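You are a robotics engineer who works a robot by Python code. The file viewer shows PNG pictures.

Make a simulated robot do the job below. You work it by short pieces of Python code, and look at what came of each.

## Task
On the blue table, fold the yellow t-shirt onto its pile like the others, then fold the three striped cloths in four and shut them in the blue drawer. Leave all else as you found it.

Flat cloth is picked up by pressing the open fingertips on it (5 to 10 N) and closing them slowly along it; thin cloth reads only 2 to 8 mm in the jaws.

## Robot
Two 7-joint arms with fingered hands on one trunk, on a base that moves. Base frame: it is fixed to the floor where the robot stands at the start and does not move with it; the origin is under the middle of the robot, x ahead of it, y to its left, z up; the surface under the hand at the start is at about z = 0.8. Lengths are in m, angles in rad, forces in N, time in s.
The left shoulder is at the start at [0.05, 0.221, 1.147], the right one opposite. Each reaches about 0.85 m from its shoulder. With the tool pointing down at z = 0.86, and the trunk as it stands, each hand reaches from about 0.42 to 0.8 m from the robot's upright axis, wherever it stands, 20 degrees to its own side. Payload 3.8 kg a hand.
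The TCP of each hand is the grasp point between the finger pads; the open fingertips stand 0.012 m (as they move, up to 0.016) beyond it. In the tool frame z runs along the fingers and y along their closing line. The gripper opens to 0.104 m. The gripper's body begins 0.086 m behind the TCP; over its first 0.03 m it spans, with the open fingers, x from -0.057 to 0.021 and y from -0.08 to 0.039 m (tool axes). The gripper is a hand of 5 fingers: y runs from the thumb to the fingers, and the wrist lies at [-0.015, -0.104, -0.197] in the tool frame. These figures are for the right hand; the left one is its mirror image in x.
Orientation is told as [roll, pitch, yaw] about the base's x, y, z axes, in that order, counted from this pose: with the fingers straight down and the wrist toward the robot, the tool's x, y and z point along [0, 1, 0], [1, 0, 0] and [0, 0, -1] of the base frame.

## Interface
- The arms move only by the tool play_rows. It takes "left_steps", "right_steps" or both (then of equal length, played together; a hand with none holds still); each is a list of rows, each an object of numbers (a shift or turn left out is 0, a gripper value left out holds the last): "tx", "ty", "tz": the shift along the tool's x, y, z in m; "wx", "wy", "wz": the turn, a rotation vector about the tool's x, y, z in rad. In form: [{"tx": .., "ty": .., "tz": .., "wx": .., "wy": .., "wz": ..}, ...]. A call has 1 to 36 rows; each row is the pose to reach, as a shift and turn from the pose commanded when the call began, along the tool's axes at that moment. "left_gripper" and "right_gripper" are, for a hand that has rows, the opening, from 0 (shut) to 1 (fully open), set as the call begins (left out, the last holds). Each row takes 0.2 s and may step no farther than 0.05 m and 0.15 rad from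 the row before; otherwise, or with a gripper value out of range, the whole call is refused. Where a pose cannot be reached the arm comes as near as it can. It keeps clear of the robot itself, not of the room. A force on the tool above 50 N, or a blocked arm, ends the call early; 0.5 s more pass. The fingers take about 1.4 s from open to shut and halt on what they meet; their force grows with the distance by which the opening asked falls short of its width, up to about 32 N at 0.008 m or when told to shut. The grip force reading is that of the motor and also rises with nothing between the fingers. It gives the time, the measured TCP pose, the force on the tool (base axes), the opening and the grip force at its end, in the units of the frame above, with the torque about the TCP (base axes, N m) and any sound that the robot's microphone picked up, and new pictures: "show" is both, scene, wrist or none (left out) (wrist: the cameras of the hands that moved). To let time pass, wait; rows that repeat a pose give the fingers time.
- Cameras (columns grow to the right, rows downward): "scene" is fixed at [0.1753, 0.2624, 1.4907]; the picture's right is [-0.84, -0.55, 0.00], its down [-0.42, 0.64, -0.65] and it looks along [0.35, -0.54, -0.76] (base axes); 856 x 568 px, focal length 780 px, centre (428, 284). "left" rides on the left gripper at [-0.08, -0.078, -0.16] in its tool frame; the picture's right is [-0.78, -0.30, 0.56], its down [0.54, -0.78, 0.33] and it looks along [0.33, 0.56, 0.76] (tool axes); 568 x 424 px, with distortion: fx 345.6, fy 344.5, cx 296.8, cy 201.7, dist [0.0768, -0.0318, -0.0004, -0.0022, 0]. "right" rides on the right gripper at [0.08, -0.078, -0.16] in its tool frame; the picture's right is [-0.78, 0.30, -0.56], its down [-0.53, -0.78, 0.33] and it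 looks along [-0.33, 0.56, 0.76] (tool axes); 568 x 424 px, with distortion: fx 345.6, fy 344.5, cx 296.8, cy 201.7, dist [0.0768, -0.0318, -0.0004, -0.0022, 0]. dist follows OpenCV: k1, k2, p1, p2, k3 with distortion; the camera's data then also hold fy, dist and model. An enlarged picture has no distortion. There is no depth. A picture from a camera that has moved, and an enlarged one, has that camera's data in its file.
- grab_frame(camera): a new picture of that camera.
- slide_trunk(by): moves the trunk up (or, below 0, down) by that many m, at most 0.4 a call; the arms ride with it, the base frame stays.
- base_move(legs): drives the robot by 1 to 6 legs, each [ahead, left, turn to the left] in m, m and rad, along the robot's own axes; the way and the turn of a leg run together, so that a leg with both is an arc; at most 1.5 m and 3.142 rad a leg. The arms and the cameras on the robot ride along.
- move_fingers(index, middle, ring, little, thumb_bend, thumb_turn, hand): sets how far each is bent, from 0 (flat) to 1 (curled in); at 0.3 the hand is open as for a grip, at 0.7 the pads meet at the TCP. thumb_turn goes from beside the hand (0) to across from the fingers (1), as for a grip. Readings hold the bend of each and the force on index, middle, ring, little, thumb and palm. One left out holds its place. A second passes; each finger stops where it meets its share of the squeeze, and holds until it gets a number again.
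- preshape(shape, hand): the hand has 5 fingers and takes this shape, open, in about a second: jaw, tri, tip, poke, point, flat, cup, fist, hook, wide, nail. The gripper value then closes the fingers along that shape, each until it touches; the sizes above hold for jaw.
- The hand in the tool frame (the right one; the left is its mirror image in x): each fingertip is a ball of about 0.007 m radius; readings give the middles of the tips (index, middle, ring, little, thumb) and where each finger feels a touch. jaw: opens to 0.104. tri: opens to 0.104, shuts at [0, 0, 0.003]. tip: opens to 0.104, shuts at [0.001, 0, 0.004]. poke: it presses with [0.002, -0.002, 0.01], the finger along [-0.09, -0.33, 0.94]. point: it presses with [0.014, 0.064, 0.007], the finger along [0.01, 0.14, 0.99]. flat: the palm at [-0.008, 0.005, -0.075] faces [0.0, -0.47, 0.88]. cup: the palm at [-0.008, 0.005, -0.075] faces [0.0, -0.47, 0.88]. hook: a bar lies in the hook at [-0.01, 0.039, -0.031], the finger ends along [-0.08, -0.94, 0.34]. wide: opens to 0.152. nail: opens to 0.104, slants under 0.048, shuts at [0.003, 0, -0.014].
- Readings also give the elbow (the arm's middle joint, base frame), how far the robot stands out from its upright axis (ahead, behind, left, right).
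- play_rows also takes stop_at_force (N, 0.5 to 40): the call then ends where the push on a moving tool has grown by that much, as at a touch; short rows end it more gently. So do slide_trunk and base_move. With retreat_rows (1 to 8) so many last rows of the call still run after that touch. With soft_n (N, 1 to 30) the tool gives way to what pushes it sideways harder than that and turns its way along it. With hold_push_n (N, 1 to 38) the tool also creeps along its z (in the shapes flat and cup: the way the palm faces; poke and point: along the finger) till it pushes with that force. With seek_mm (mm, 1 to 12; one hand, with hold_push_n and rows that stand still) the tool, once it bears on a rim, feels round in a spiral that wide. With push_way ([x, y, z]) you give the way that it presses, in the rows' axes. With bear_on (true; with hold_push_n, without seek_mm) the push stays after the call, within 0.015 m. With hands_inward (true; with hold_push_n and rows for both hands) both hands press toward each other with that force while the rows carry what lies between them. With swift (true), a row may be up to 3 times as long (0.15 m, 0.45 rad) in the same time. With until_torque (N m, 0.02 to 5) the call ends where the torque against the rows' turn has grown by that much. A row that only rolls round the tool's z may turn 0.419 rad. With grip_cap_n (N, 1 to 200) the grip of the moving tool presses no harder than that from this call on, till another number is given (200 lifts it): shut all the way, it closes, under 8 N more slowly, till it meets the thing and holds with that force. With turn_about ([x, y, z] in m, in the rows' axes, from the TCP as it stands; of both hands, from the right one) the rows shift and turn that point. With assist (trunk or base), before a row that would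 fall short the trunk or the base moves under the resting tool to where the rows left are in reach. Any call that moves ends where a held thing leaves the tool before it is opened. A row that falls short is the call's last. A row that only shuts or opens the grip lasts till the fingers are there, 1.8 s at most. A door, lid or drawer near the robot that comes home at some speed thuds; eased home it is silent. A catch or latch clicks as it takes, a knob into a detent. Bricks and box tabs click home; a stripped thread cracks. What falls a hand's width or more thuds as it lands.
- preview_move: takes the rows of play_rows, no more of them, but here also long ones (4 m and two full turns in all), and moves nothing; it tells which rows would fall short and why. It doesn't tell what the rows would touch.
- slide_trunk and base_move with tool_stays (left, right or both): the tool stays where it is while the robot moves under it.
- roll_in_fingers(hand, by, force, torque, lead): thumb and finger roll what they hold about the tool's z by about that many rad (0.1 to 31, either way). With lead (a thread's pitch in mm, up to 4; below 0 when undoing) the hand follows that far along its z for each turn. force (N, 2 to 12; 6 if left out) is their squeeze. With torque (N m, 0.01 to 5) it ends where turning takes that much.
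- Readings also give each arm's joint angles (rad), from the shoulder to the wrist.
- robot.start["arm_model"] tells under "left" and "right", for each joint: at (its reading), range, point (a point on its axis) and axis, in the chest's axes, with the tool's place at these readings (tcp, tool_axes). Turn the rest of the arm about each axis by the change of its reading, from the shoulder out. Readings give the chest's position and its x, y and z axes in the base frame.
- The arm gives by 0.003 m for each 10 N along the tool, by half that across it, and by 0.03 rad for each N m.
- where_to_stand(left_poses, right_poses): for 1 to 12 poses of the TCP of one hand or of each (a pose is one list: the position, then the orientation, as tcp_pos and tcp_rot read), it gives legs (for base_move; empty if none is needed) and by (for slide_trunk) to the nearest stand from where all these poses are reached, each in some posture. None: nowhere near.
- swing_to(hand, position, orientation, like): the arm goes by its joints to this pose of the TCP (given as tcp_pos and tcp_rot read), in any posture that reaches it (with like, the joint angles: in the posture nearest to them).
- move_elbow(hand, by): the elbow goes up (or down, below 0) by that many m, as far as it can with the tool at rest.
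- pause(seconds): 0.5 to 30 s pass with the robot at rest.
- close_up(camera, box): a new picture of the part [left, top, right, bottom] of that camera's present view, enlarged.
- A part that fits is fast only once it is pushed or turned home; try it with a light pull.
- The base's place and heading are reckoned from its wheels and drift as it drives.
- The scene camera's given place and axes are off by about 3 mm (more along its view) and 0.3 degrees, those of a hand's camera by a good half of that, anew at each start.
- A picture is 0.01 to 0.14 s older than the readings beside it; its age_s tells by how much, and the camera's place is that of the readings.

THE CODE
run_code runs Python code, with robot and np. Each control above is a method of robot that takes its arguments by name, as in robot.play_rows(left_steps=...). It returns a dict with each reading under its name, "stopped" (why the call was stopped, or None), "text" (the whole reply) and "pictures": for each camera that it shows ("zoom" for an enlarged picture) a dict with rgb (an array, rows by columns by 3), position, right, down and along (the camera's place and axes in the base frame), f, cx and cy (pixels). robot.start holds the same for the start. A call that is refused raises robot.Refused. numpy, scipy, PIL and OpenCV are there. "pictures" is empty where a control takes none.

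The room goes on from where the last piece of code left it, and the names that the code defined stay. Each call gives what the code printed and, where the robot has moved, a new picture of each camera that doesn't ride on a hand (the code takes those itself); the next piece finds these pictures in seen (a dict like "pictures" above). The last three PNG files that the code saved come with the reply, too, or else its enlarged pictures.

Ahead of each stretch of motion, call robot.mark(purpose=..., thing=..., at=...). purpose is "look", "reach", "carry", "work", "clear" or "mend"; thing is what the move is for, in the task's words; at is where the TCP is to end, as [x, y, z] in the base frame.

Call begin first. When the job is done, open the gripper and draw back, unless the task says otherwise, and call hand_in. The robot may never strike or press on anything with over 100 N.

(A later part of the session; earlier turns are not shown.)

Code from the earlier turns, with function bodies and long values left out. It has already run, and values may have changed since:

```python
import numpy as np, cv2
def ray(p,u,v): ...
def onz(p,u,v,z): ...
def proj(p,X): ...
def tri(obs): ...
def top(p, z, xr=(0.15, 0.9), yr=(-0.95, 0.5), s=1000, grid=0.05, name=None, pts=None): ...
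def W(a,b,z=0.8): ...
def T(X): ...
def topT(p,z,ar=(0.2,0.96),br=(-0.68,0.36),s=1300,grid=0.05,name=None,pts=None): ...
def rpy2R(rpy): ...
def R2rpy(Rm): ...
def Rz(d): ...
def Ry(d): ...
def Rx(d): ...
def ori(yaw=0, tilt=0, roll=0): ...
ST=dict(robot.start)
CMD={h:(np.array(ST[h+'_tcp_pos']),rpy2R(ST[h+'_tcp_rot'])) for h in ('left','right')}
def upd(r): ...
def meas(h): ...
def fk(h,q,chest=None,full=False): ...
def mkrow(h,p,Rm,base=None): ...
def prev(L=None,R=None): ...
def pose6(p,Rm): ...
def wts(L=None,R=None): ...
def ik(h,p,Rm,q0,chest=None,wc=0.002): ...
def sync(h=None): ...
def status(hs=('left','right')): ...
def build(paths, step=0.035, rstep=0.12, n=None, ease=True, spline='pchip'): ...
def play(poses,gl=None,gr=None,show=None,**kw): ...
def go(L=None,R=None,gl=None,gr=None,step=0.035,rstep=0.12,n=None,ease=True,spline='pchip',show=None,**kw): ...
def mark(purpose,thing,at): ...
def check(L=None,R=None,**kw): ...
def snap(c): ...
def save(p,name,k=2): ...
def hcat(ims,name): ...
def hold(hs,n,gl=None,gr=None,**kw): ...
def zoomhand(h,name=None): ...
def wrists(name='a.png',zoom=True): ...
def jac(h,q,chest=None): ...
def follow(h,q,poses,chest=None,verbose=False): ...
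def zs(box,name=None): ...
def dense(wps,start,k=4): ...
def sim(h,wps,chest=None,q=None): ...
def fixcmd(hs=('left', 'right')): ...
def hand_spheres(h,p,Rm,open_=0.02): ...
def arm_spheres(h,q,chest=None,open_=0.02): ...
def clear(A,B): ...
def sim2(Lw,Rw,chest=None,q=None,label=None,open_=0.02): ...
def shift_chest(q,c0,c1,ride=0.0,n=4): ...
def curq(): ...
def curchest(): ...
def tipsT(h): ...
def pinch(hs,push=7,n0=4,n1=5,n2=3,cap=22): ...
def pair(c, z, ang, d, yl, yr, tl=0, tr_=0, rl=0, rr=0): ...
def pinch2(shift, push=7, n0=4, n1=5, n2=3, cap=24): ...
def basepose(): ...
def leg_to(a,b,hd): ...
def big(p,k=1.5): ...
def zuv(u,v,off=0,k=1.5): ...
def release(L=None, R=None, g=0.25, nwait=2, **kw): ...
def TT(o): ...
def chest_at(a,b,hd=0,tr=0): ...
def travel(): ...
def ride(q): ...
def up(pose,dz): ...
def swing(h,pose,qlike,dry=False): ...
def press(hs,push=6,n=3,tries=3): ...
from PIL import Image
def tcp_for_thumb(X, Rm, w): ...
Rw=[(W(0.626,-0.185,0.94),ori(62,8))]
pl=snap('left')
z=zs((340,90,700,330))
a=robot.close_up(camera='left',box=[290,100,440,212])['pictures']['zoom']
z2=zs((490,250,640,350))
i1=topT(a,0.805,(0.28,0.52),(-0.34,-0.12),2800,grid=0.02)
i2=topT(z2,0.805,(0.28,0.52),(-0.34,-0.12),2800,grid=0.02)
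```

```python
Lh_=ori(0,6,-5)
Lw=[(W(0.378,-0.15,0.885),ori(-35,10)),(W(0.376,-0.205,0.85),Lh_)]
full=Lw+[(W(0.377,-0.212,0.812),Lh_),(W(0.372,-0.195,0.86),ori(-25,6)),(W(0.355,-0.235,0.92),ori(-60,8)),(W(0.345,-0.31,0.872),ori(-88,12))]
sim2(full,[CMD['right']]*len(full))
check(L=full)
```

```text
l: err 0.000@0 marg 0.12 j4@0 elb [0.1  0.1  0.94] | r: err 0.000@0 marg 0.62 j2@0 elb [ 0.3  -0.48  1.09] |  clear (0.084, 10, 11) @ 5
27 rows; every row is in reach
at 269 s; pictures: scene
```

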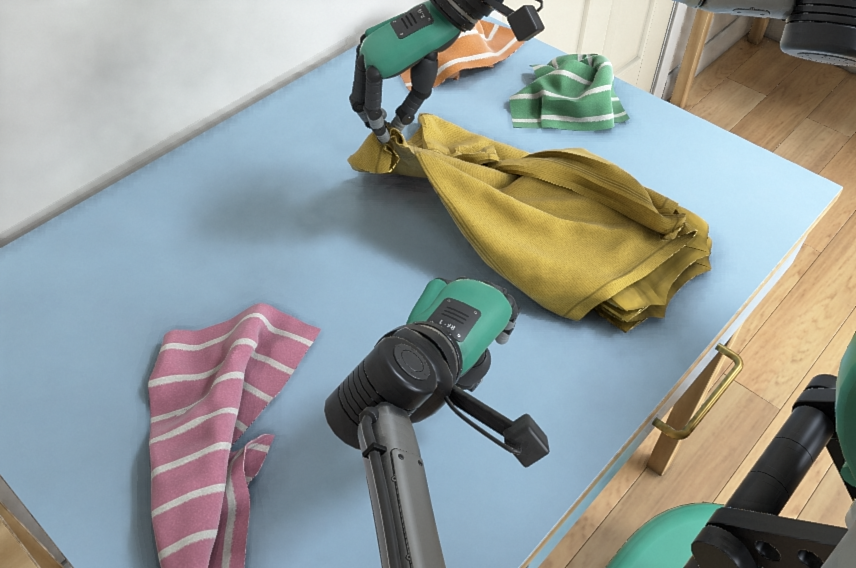

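```python
mark('reach','yellow t-shirt, left hem corner',W(0.377,-0.212,0.812))
go(L=Lw,gl=0.34,step=0.035,rstep=0.14)
status(['left']); print(tipsT('left'))
a2=robot.close_up(camera='left',box=[190,130,440,350])['pictures']['zoom']
im=a2['rgb'].copy()
for X in tipsT('left')[[0,1,2,4]]:
    X=W(X[0],X[1]-0.007,0.803); uv=proj(a2,X); cv2.circle(im,(int(uv[0]),int(uv[1])),5,(255,0,0),1)
uv=proj(a2,W(0.365,-0.212,0.805)); cv2.circle(im,(int(uv[0]),int(uv[1])),3,(0,0,255),-1)
Image.fromarray(cv2.resize(im,None,fx=2,fy=2,interpolation=cv2.INTER_CUBIC)).save('m1.png')
```

```text
left T [ 0.3757 -0.2071  0.8497] cmd [ 0.376 -0.205  0.85 ] yaw/tilt/roll [-0.1  6.  -4.9] F [0.1 0.  0.1] w 0.035 gf 0.0 ff [0.0, 0.0, 0.0, 0.0, 0.1, 0.0] q [0.194, 0.384, -0.866, 2.241, -0.223, -1.491, 0.951]
t 271.8 stopped None base [-0.0027 -0.2231] -0.13 chest [-0.0052 -0.2229  1.2046] bow 5.0 [-0.276, 0.18]
[[ 0.4009 -0.2133  0.8493]
 [ 0.401  -0.1966  0.8477]
 [ 0.4007 -0.1799  0.8487]
 [ 0.4019 -0.1631  0.8611]
 [ 0.3513 -0.207   0.8445]]
at 272 s; pictures: scene, m1.png
```

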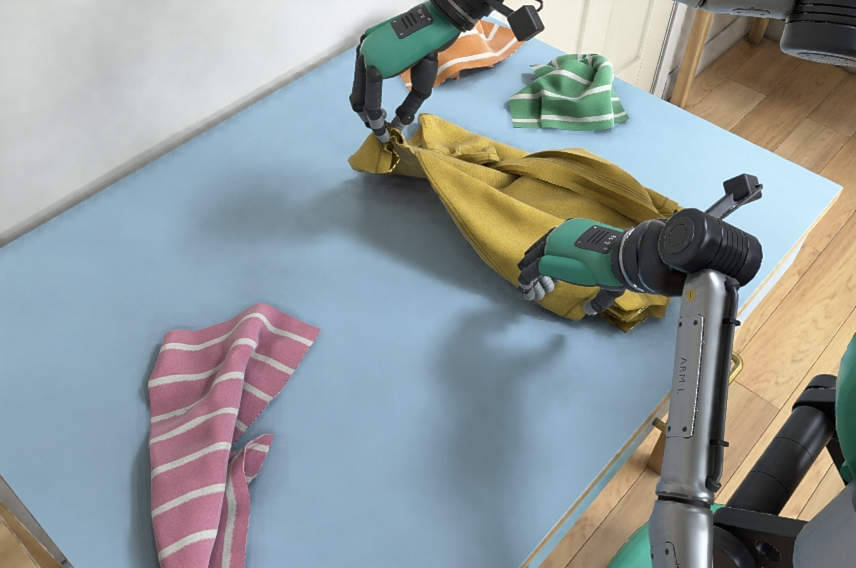

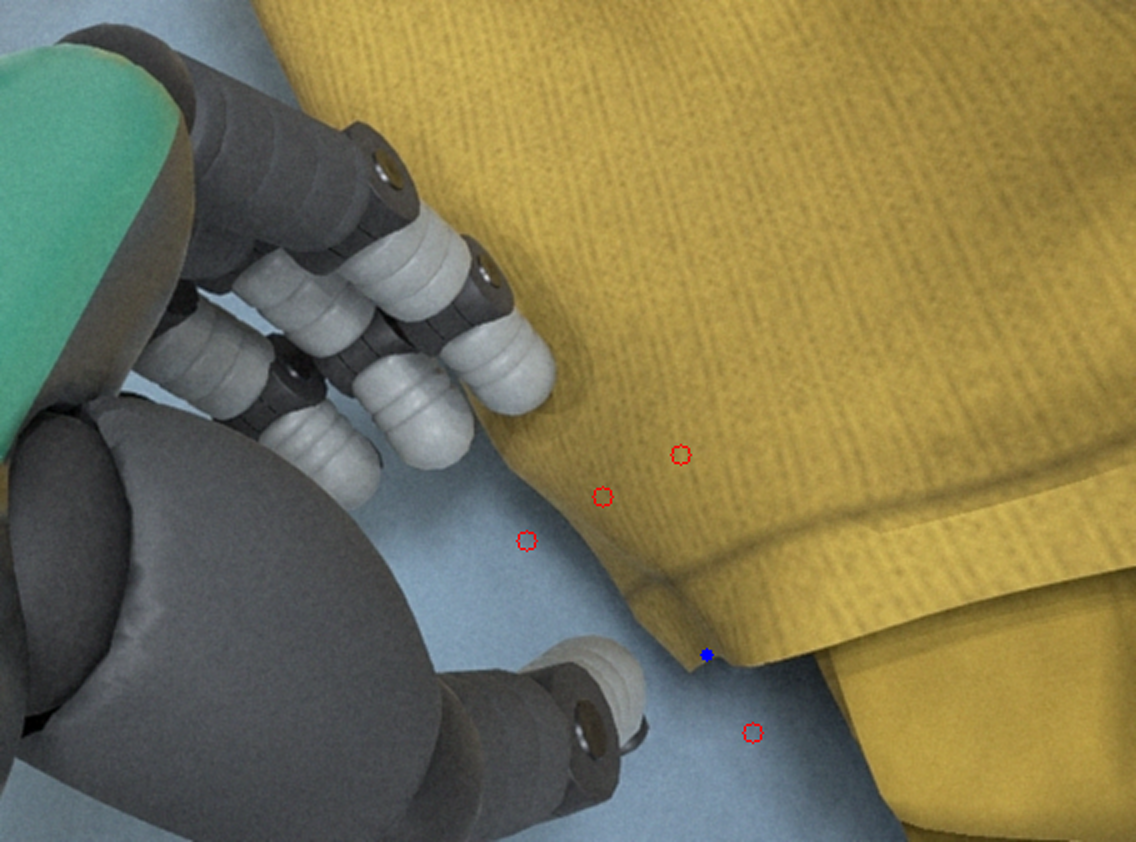

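```python
Rr=ori(62,8)
go(L=[(W(0.376,-0.208,0.828),Lh_),(W(0.376,-0.209,0.813),Lh_)],R=[(W(0.624,-0.19,0.935),Rr),(W(0.622,-0.195,0.93),Rr)],step=0.015)
hold(['left'],4,hold_push_n=7); status(['left'])
if ST['left_wrist_force'][2]<4:
    hold(['left'],3,hold_push_n=7); status(['left'])
pinch2({'left':0.006},push=7,n0=0,cap=15)
print(ST['left_fingertips'])
a3=robot.close_up(camera='left',box=[190,130,440,350])['pictures']['zoom']
z=zs((500,240,660,346))
hcat([a3['rgb'],z['rgb']],'a.png')
```

```text
left T [ 0.3757 -0.2114  0.8142] cmd [ 0.3757 -0.2114  0.8142] yaw/tilt/roll [-0.1  5.9 -5.1] F [-0.7  0.3  7.5] w 0.0353 gf 0.0 ff [0.0, 0.0, 0.0, 0.1, 7.3, 0.0] q [0.171, 0.396, -0.894, 2.154, -0.255, -1.391, 1.004]
t 274.9 stopped None base [-0.0027 -0.2231] -0.13 chest [-0.0058 -0.223   1.2048] bow 4.9 [-0.276, 0.18]
  widths [0.0]
left T [ 0.3818 -0.2112  0.8133] cmd [ 0.3818 -0.2112  0.8133] yaw/tilt/roll [-0.1  6.  -5.1] F [-0.6 -0.3  4.7] w 0.0 gf 14.8 ff [0.0, 0.0, 0.0, 0.1, 3.1, 0.0] q [0.18, 0.391, -0.888, 2.138, -0.25, -1.382, 1.0]
t 277.3 stopped None base [-0.0027 -0.2231] -0.13 chest [-0.0058 -0.223   1.2047] bow 5.0 [-0.276, 0.18]
[[-0.0079, 0.0041, 0.0038], [0.0107, 0.0, 0.0037], [0.0277, -0.0001, 0.0004], [0.0429, 0.0009, -0.012], [-0.0004, -0.0092, 0.0042]]
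at 278 s; pictures: scene, a.png
```

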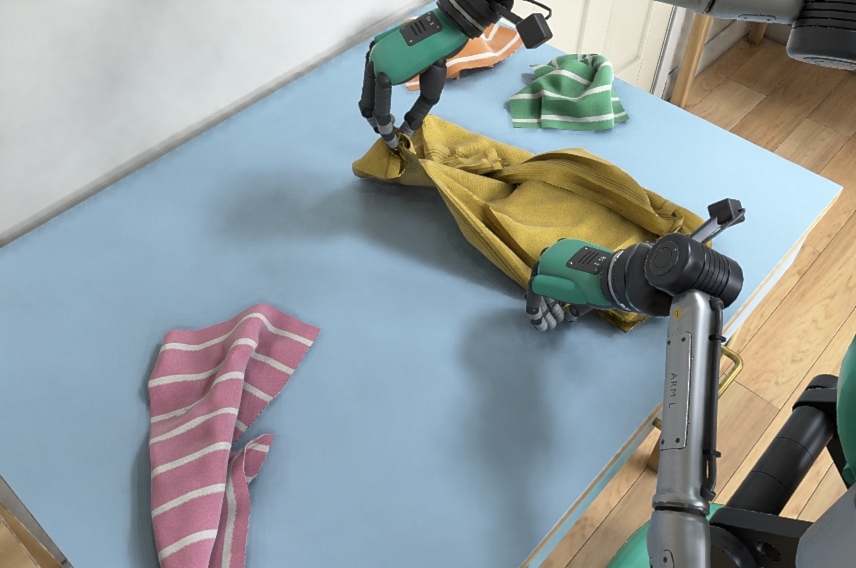

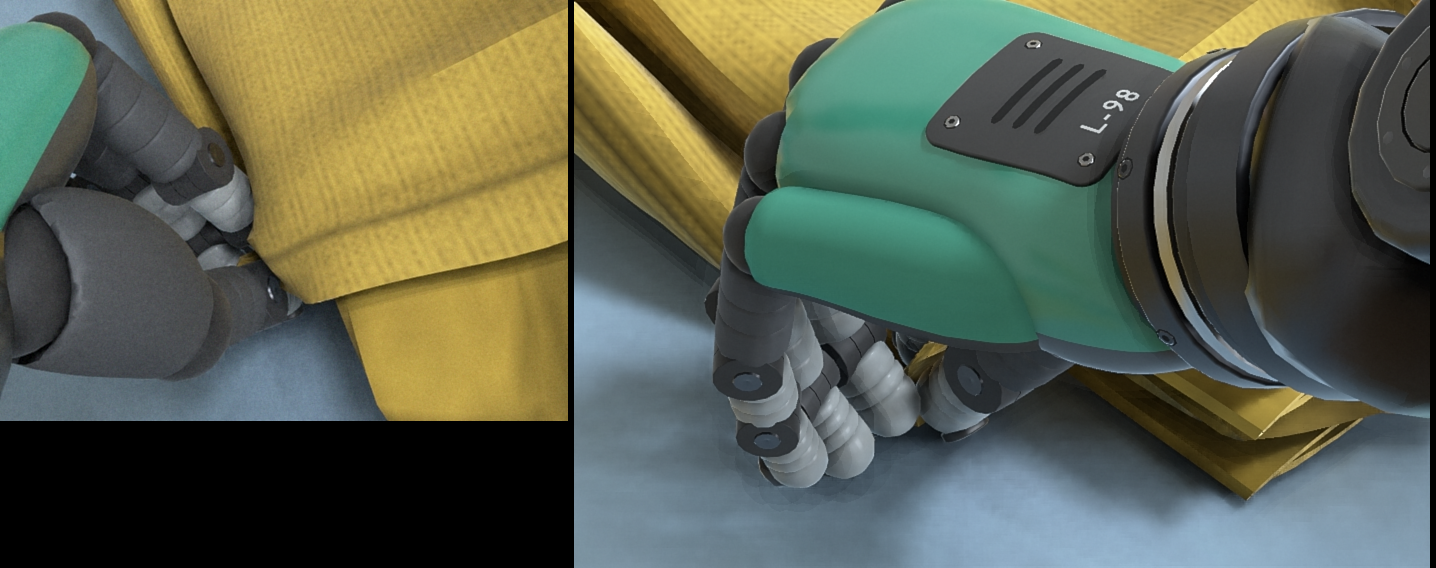

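```python
mark('work','yellow t-shirt, left side',W(0.345,-0.305,0.872))
Lw=[(W(0.378,-0.198,0.842),ori(-14,6,-3)),(W(0.366,-0.198,0.88),ori(-38,8)),(W(0.355,-0.228,0.912),ori(-58,8))]
Rw=[(W(0.621,-0.20,0.928),Rr),(W(0.62,-0.21,0.925),Rr),(W(0.618,-0.235,0.922),Rr)]
sim2(Lw,Rw)
go(L=Lw,R=Rw,step=0.02,rstep=0.13)
status()
wrists('a.png',False)
```

```text
l: err 0.000@2 marg 0.16 j4@1 elb [0.09 0.12 0.94] | r: err 0.000@2 marg 0.67 j2@0 elb [ 0.29 -0.52  1.07] |  clear (0.098, 7, 11) @ 2
left T [ 0.355  -0.2287  0.9115] cmd [ 0.355 -0.228  0.912] yaw/tilt/roll [-57.9   7.8   0.2] F [0.2 0.3 0.2] w 0.0 gf 15.2 ff [0.0, 0.0, 0.0, 0.0, 0.0, 0.0] q [0.511, 0.684, -0.834, 2.314, 0.728, -1.173, 0.141]
right T [ 0.6193 -0.2337  0.9229] cmd [ 0.618 -0.235  0.922] yaw/tilt/roll [62.3  7.7  0.2] F [-0.9  0.  -1.2] w 0.0023 gf 15.4 ff [0.0, 0.0, 0.1, 0.0, 0.0, 0.0] q [1.129, 0.342, -0.934, 1.147, 1.332, -1.04, -0.572]
t 280.7 stopped None base [-0.0027 -0.2231] -0.13 chest [-0.0052 -0.223   1.2047] bow 5.0 [-0.276, 0.18]
at 281 s; pictures: scene, a.png
```

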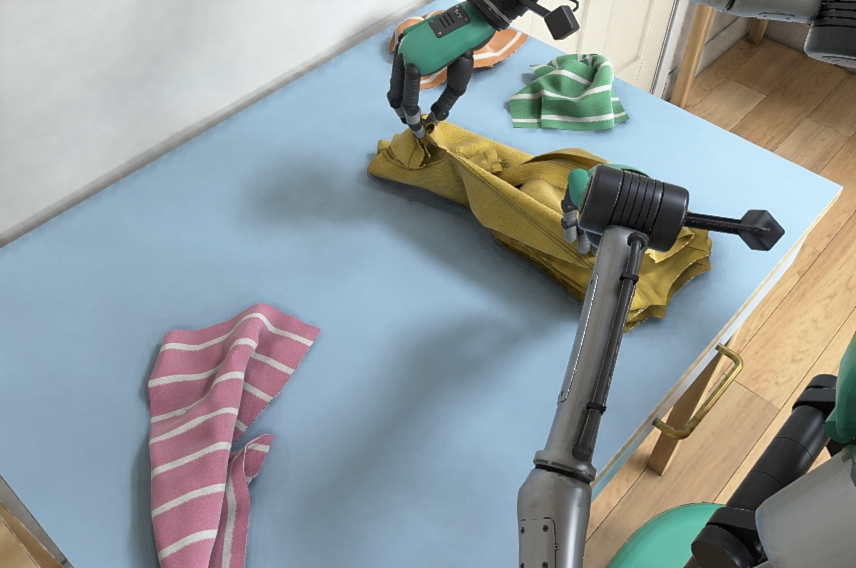

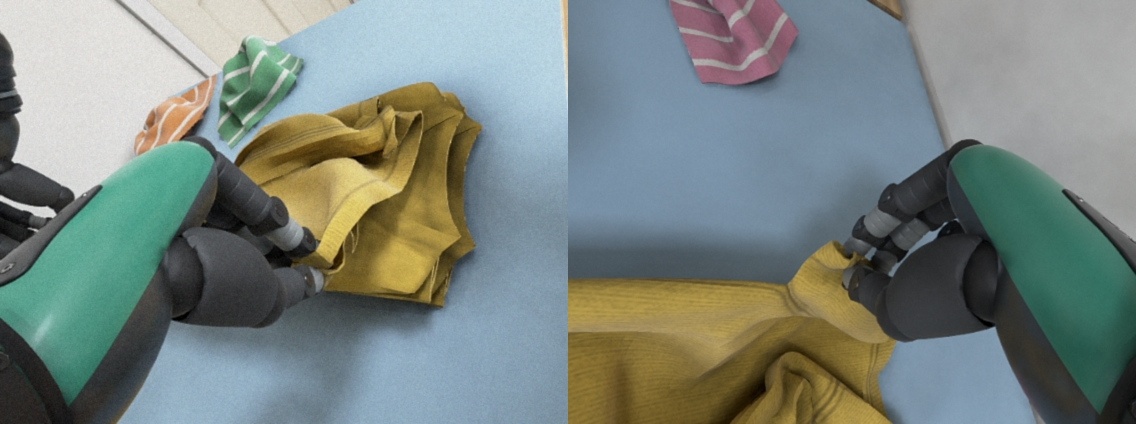

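```python
a=robot.close_up(camera='left',box=[220,70,500,320])['pictures']['zoom']
z=zs((350,100,730,352))
hcat([cv2.resize(a['rgb'],None,fx=1.4,fy=1.4,interpolation=cv2.INTER_CUBIC),z['rgb']],'m1.png')
i1=topT(a,0.85,(0.26,0.56),(-0.46,-0.16),2000,grid=0.02);i2=topT(z,0.85,(0.26,0.56),(-0.46,-0.16),2000,grid=0.02)
hcat([i1,i2],'m2.png')
i3=topT(z,0.806,(0.48,0.80),(-0.48,-0.10),2000,grid=0.02,name='m3.png')
```

```text
at 284 s; pictures: m1.png, m2.png, m3.png
```

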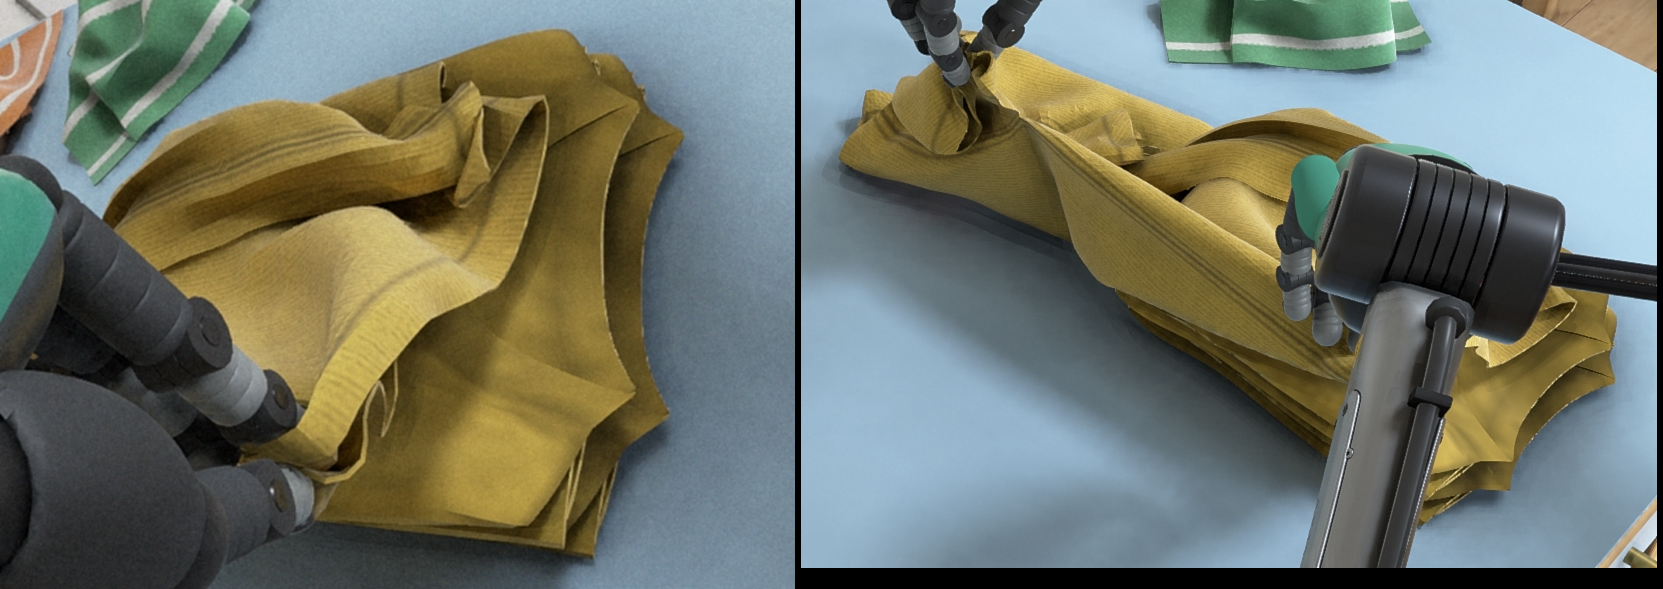

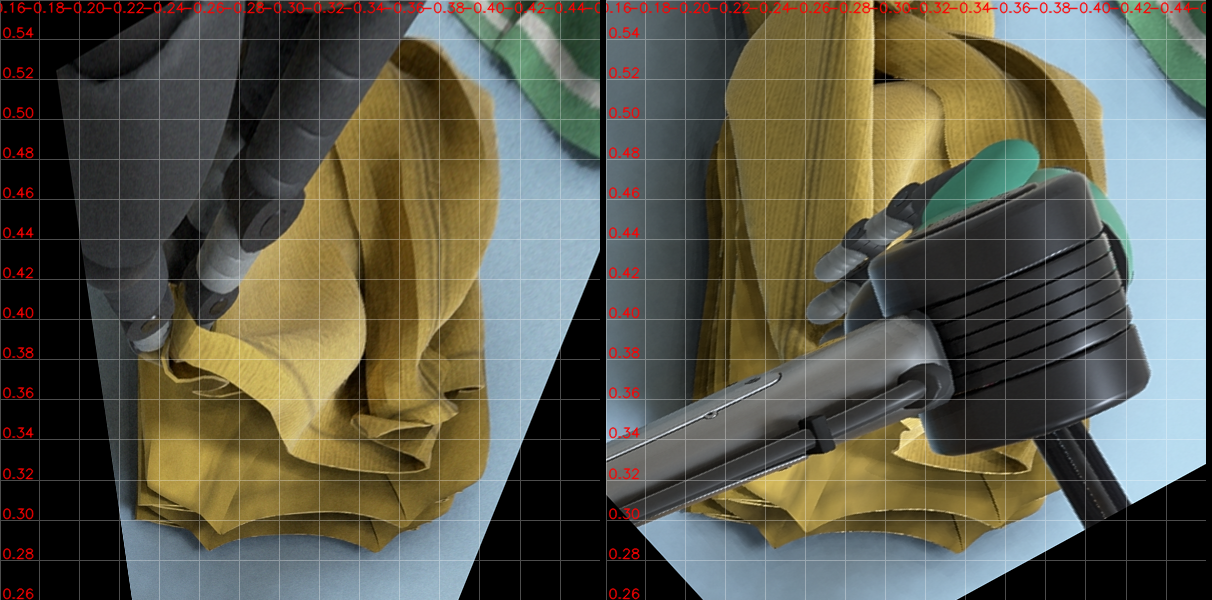

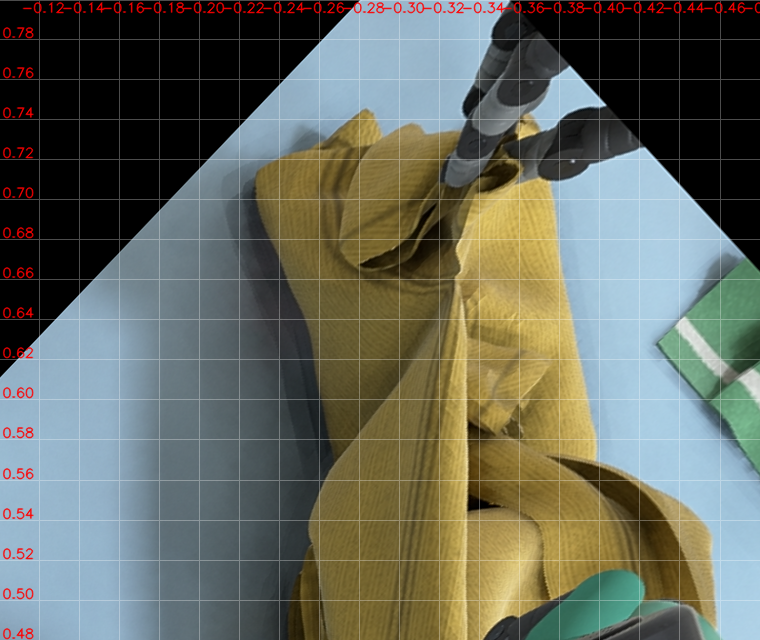

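```python
Lw=[(W(0.347,-0.205,0.887),ori(-62,8)),(W(0.345,-0.245,0.900),ori(-75,10)),(W(0.345,-0.288,0.874),ori(-85,12))]
Rw=[(W(0.612,-0.198,0.895),ori(64,8)),(W(0.612,-0.25,0.90),ori(66,8)),(W(0.612,-0.318,0.852),ori(70,8))]
sim2(Lw,Rw)
mark('work','yellow t-shirt, left side',Lw[-1][0])
go(L=Lw,R=Rw,step=0.018,rstep=0.12)
status()
wrists('a.png',False)
z=zs((350,80,730,332),'m1.png')
```

```text
l: err 0.000@1 marg 0.21 j4@0 elb [0.18 0.13 0.99] | r: err 0.000@2 marg 0.67 j2@0 elb [ 0.27 -0.54  1.05] |  clear (0.094, 7, 11) @ 0
left T [ 0.3451 -0.2886  0.8736] cmd [ 0.345 -0.288  0.874] yaw/tilt/roll [-84.9  12.1   0. ] F [0.3 0.6 0.3] w 0.0 gf 15.2 ff [0.1, 0.0, 0.1, 0.1, 0.0, 0.0] q [0.616, 0.559, -0.965, 2.033, 1.114, -1.028, -0.445]
right T [ 0.6129 -0.3175  0.8537] cmd [ 0.612 -0.318  0.852] yaw/tilt/roll [70.   7.5  0.4] F [-0.4  0.4 -1.1] w 0.0023 gf 14.5 ff [0.0, 0.1, 0.0, 0.0, 0.0, 0.0] q [1.033, 0.419, -0.862, 0.995, 1.52, -1.096, -1.011]
t 286.8 stopped None base [-0.0027 -0.2231] -0.13 chest [-0.0052 -0.2229  1.2042] bow 5.0 [-0.276, 0.18]
at 287 s; pictures: scene, a.png, m1.png
```

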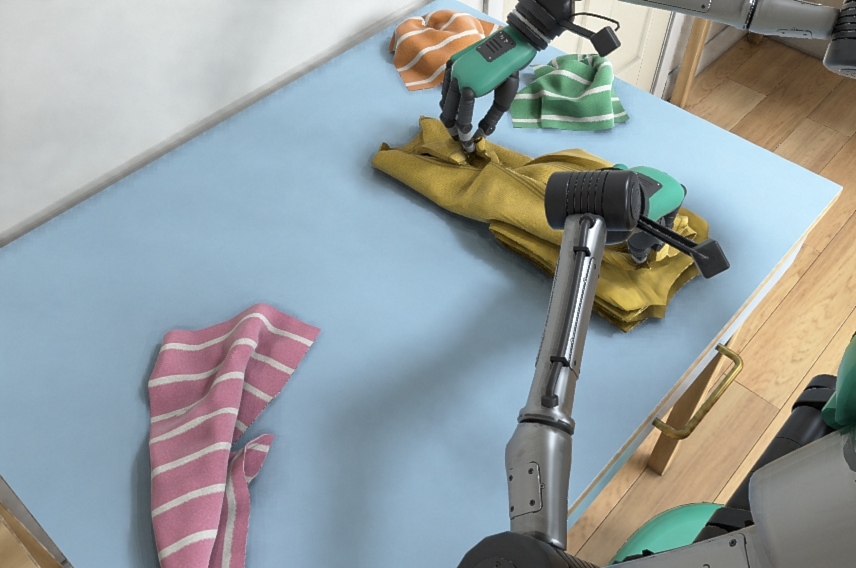

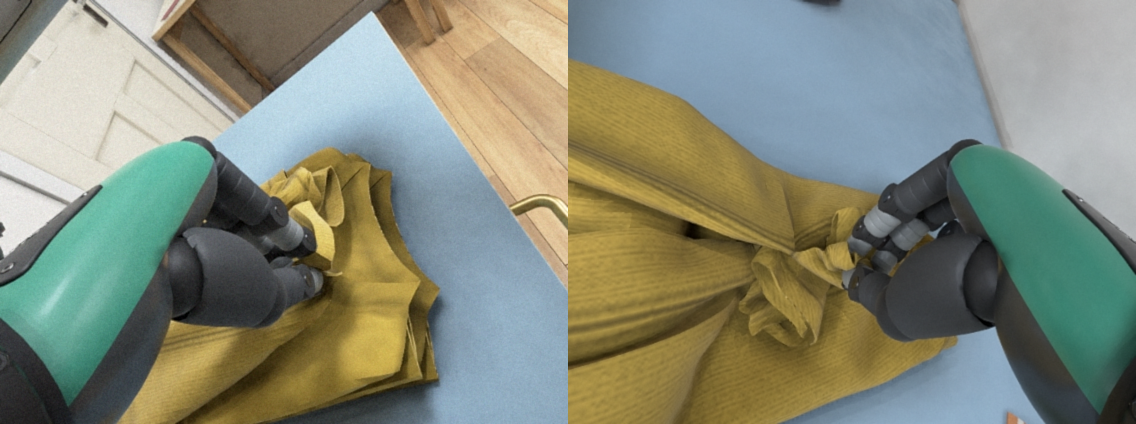

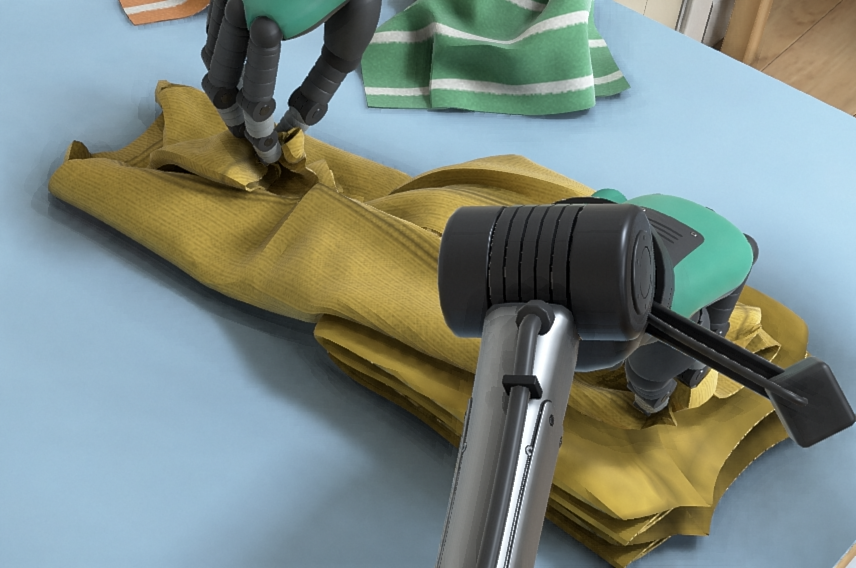

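```python
pl=snap('left'); pr=snap('right')
a=robot.close_up(camera='left',box=[160,130,440,400])['pictures']['zoom']
i1=topT(z,0.85,(0.26,0.56),(-0.46,-0.16),1800,grid=0.02);i2=topT(pl,0.85,(0.26,0.56),(-0.46,-0.16),1800,grid=0.02);i3=topT(pr,0.85,(0.26,0.56),(-0.46,-0.16),1800,grid=0.02)
hcat([i1,i2,i3],'m2.png')
i1=topT(z,0.808,(0.48,0.80),(-0.48,-0.14),2000,grid=0.02);i2=topT(pr,0.808,(0.48,0.80),(-0.48,-0.14),2000,grid=0.02)
hcat([i1,i2],'m3.png')
Image.fromarray(cv2.resize(a['rgb'],None,fx=2,fy=2,interpolation=cv2.INTER_CUBIC)).save('m1.png')
```

```text
at 287 s; pictures: m2.png, m3.png, m1.png
```

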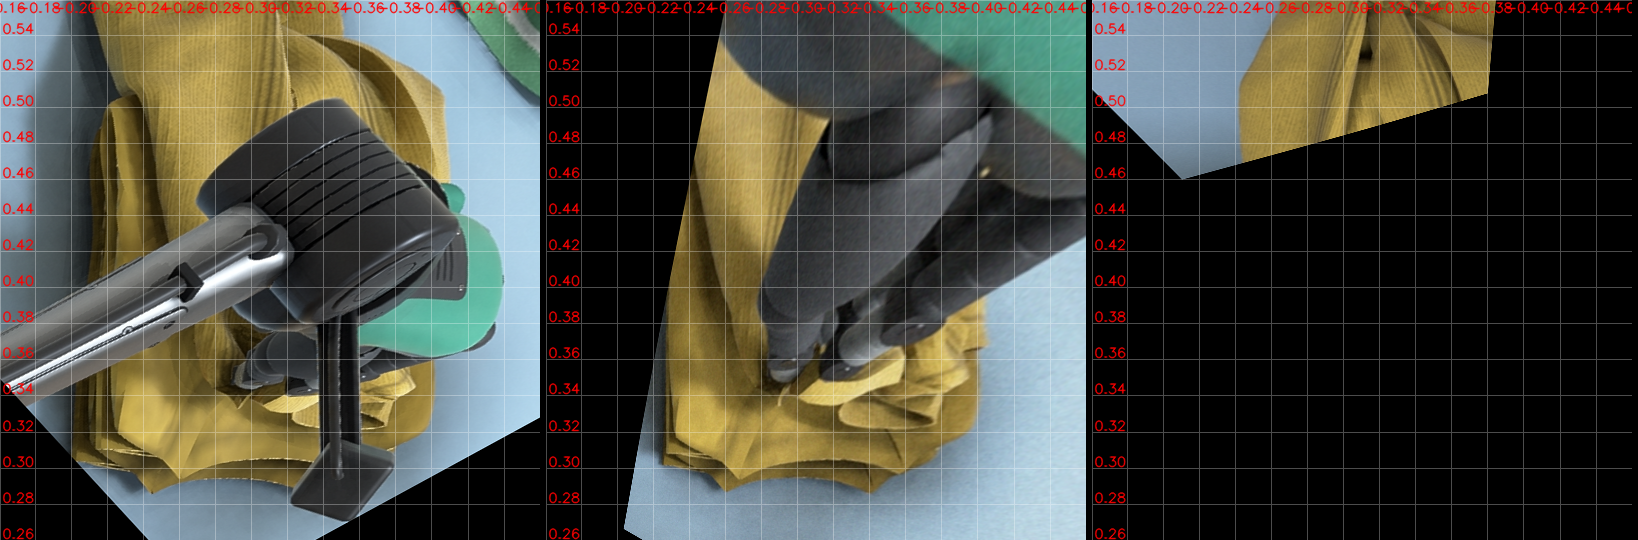

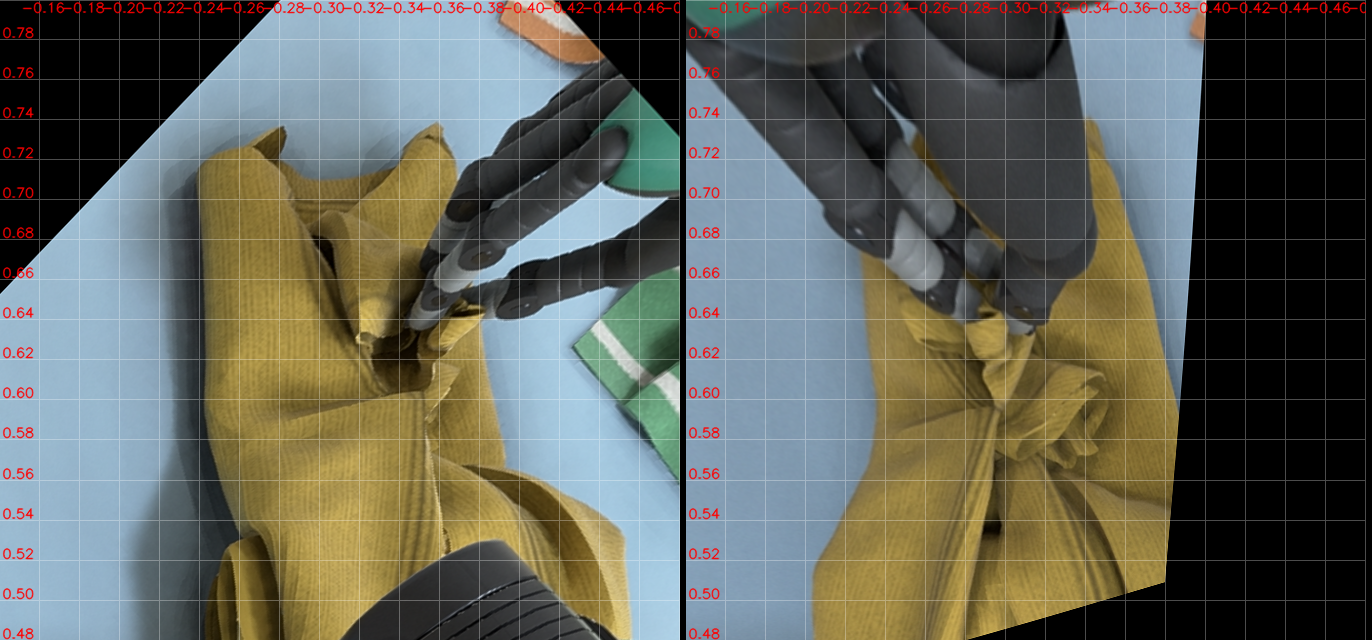

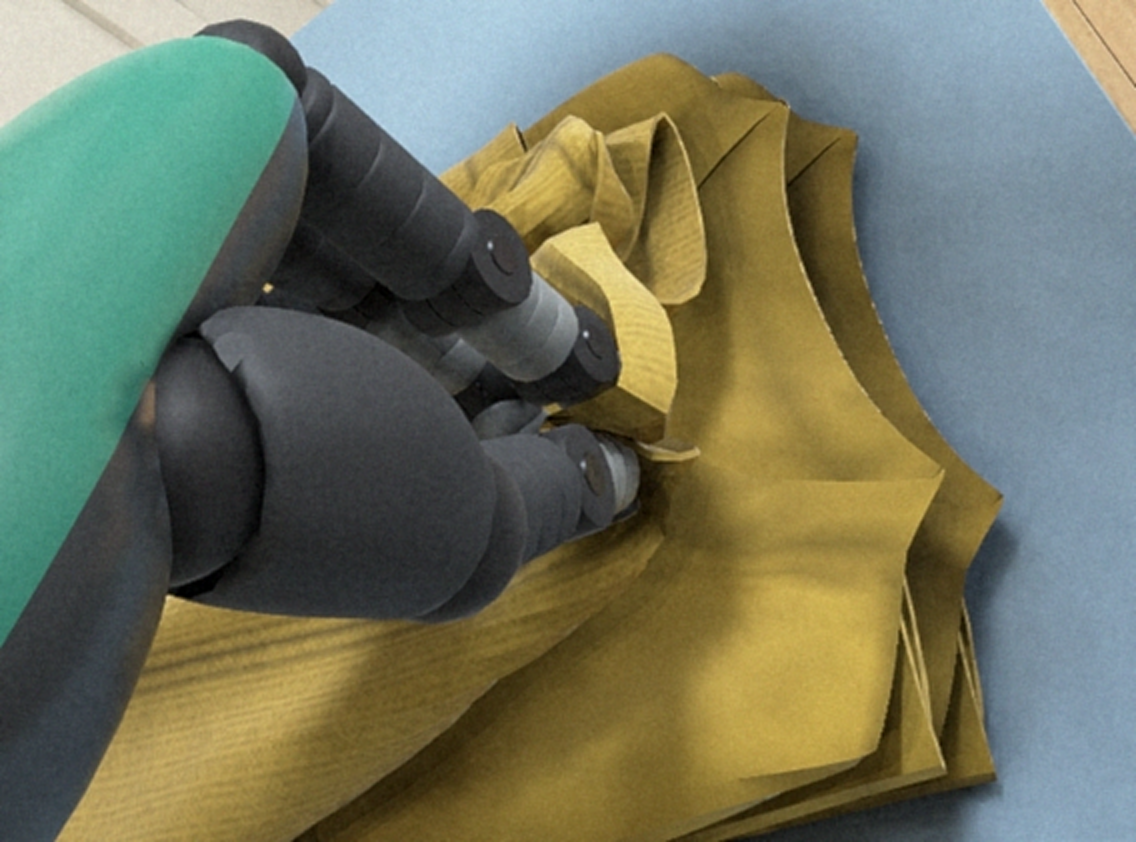

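```python
Lw=[(W(0.338,-0.255,0.872),ori(-85,14)),(W(0.336,-0.225,0.868),ori(-85,16))]
Rw=[(W(0.61,-0.312,0.846),ori(70,8)),(W(0.608,-0.305,0.842),ori(70,8))]
sim2(Lw,Rw)
mark('work','yellow t-shirt, left side',Lw[-1][0])
go(L=Lw,R=Rw,step=0.015,rstep=0.12)
status()
pl=snap('left')
a=robot.close_up(camera='left',box=[160,90,460,360])['pictures']['zoom']
z=zs((350,80,730,332))
hcat([cv2.resize(a['rgb'],None,fx=1.35,fy=1.35,interpolation=cv2.INTER_CUBIC),z['rgb']],'m1.png')
```

```text
l: err 0.000@0 marg 0.39 j4@1 elb [0.16 0.17 0.99] | r: err 0.000@0 marg 0.71 j4@0 elb [ 0.27 -0.54  1.05] |  clear (0.128, 4, 11) @ 0
left T [ 0.3358 -0.2259  0.8681] cmd [ 0.336 -0.225  0.868] yaw/tilt/roll [-84.9  15.5  -0.1] F [ 1.4 -0.4  0.2] w 0.0 gf 15.1 ff [0.1, 0.1, 0.0, 0.0, 0.1, 0.1] q [0.49, 0.789, -0.859, 2.126, 1.314, -0.918, -0.632]
right T [ 0.6092 -0.3048  0.843 ] cmd [ 0.608 -0.305  0.842] yaw/tilt/roll [69.9  7.4  0.5] F [-1.1  0.4 -0.8] w 0.0023 gf 15.1 ff [0.1, 0.0, 0.1, 0.0, 0.0, 0.0] q [1.016, 0.4, -0.871, 0.998, 1.503, -1.07, -0.998]
t 288.5 stopped None base [-0.0027 -0.2231] -0.13 chest [-0.0049 -0.2233  1.2041] bow 5.0 [-0.276, 0.18]
at 289 s; pictures: scene, m1.png
```

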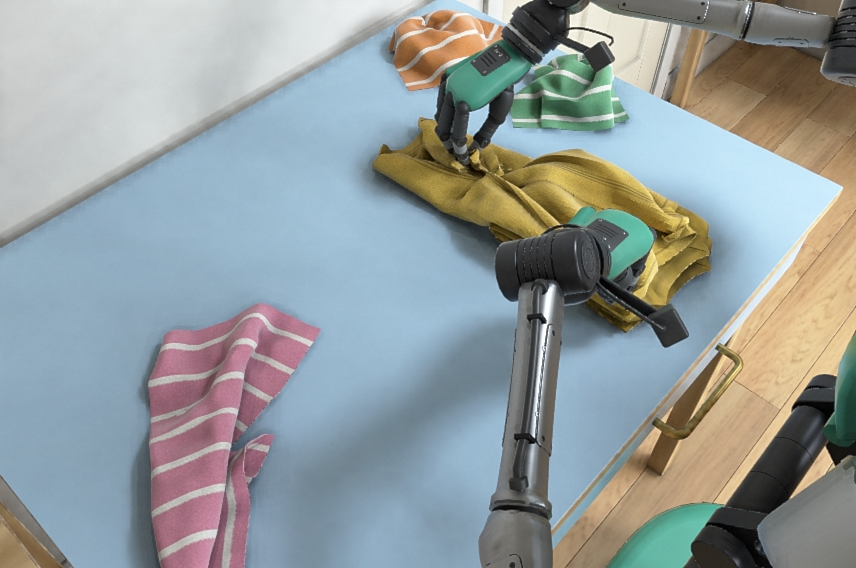

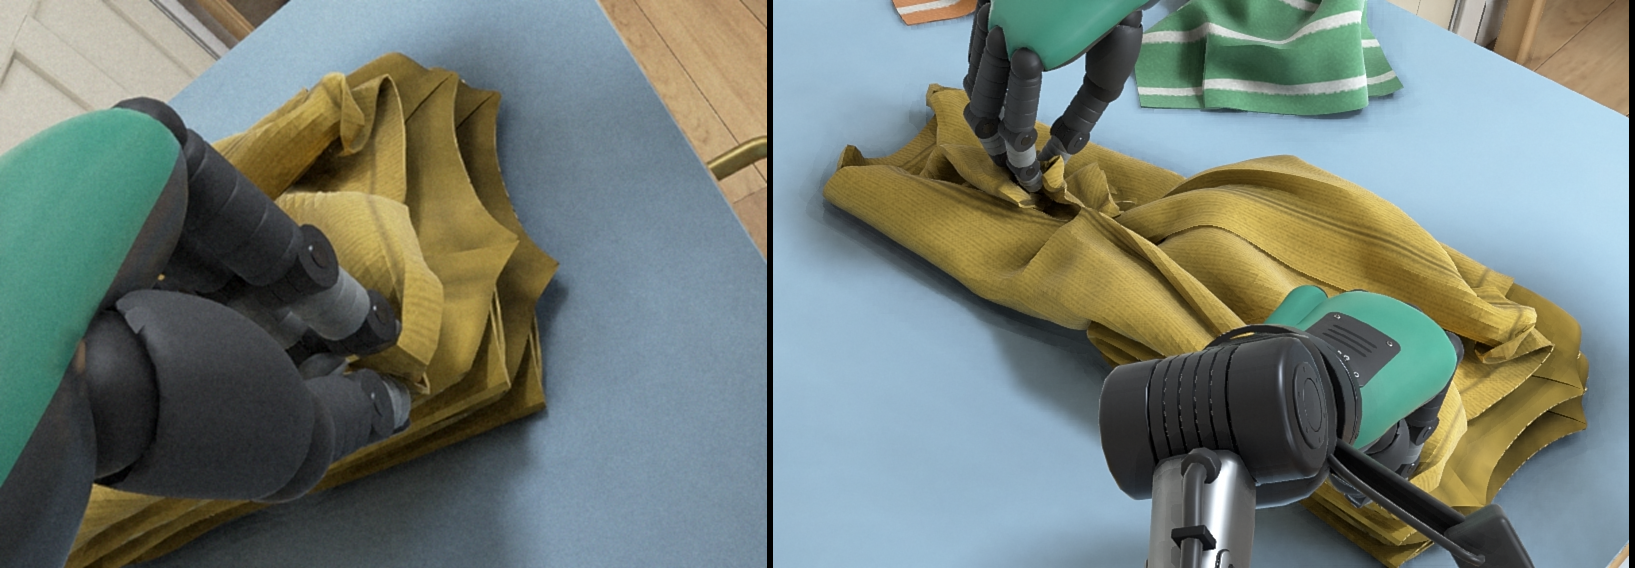

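```python
Lw=[(W(0.340,-0.243,0.876),ori(-85,14)),(W(0.342,-0.265,0.868),ori(-85,12))]
Rw=[(W(0.612,-0.308,0.842),ori(70,8)),(W(0.616,-0.312,0.838),ori(70,8))]
go(L=Lw,R=Rw,step=0.015,rstep=0.12)
Lw=[Lw[-1],(W(0.342,-0.262,0.905),ori(-82,12)),(W(0.42,-0.18,0.945),ori(-70,12)),(W(0.55,-0.08,0.945),ori(-60,12))]
Rw=[Rw[-1],(W(0.616,-0.315,0.885),ori(68,8)),(W(0.63,-0.38,0.935),ori(62,10)),(W(0.64,-0.46,0.945),ori(55,12))]
sim2(Lw,Rw)
mark('clear','yellow t-shirt',Rw[-1][0])
release(L=Lw,R=Rw,g=0.25,nwait=3,step=0.04)
status()
wrists('a.png',False)
z=zs((350,80,730,332),'m1.png')
```

```text
l: err 0.000@3 marg 0.36 j4@1 elb [0.17 0.15 0.99] | r: err 0.000@1 marg 0.64 j4@0 elb [ 0.27 -0.53  1.05] |  clear (0.122, 4, 11) @ 0
left T [ 0.5495 -0.0802  0.9453] cmd [ 0.55  -0.08   0.945] yaw/tilt/roll [-60.1  11.6   0.1] F [-0.3  0.2  0.1] w 0.0281 gf 0.1 ff [0.0, 0.1, 0.1, 0.0, 0.0, 0.0] q [0.801, 0.749, -0.623, 1.635, 1.422, -1.112, -0.586]
right T [ 0.6423 -0.4591  0.947 ] cmd [ 0.64  -0.46   0.945] yaw/tilt/roll [55.3 11.8  0.1] F [-0.2 -0.1 -0.7] w 0.0274 gf 0.0 ff [0.0, 0.0, 0.0, 0.0, 0.0, 0.1] q [1.063, 0.674, -0.698, 1.082, 1.583, -1.15, -0.901]
t 293.9 stopped None base [-0.0027 -0.2231] -0.13 chest [-0.0052 -0.2232  1.2042] bow 5.0 [-0.276, 0.18]
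at 294 s; pictures: scene, a.png, m1.png
```

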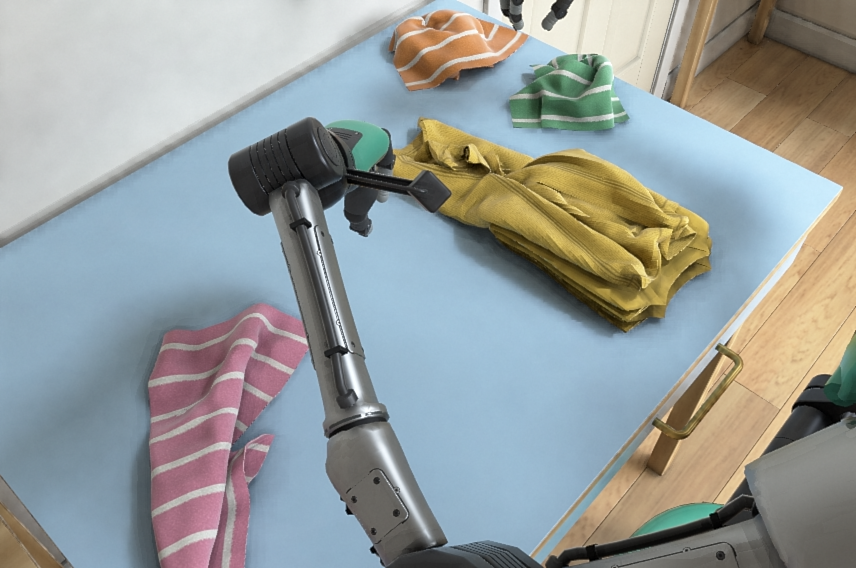

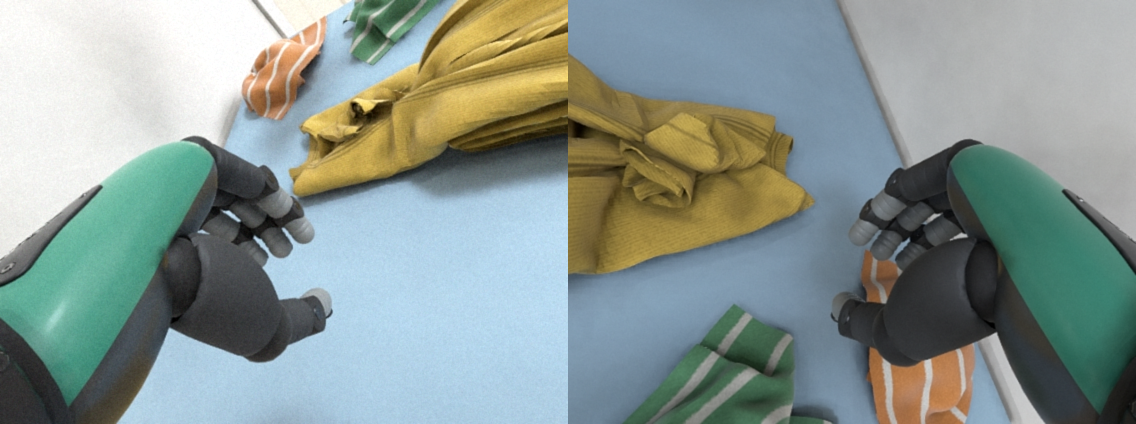

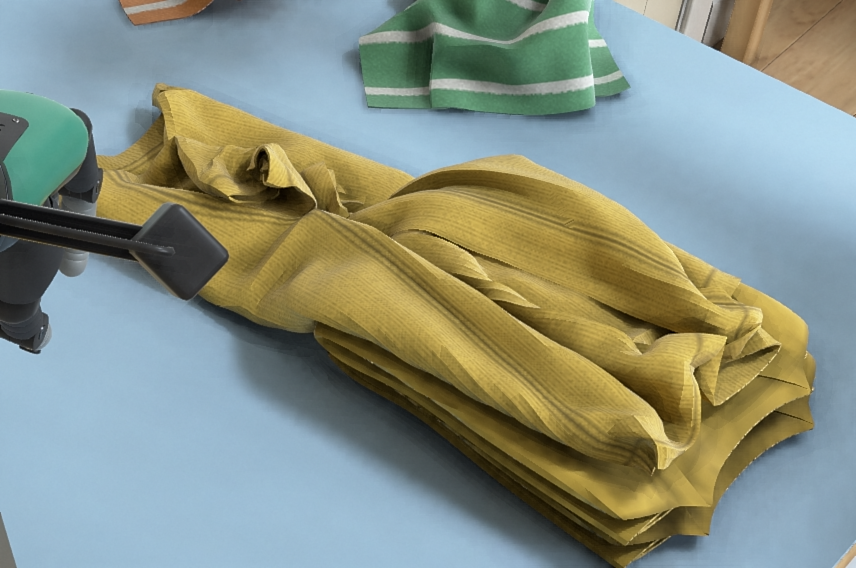

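```python
pl=snap('left'); pr=snap('right')
al=robot.close_up(camera='left',box=[270,0,568,222])['pictures']['zoom']
ar=robot.close_up(camera='right',box=[0,40,300,290])['pictures']['zoom']
ims=[topT(p_,0.808,(0.48,0.80),(-0.46,-0.18),2000,grid=0.02) for p_ in (z,al,ar)]
hcat(ims,'m1.png')
ims=[topT(p_,0.865,(0.28,0.58),(-0.46,-0.18),2000,grid=0.02) for p_ in (z,al,ar)]
hcat(ims,'m2.png')
hcat([cv2.resize(x['rgb'],None,fx=1.5,fy=1.5,interpolation=cv2.INTER_CUBIC) for x in (al,ar)],'m3.png')
```

```text
at 294 s; pictures: m1.png, m2.png, m3.png
```

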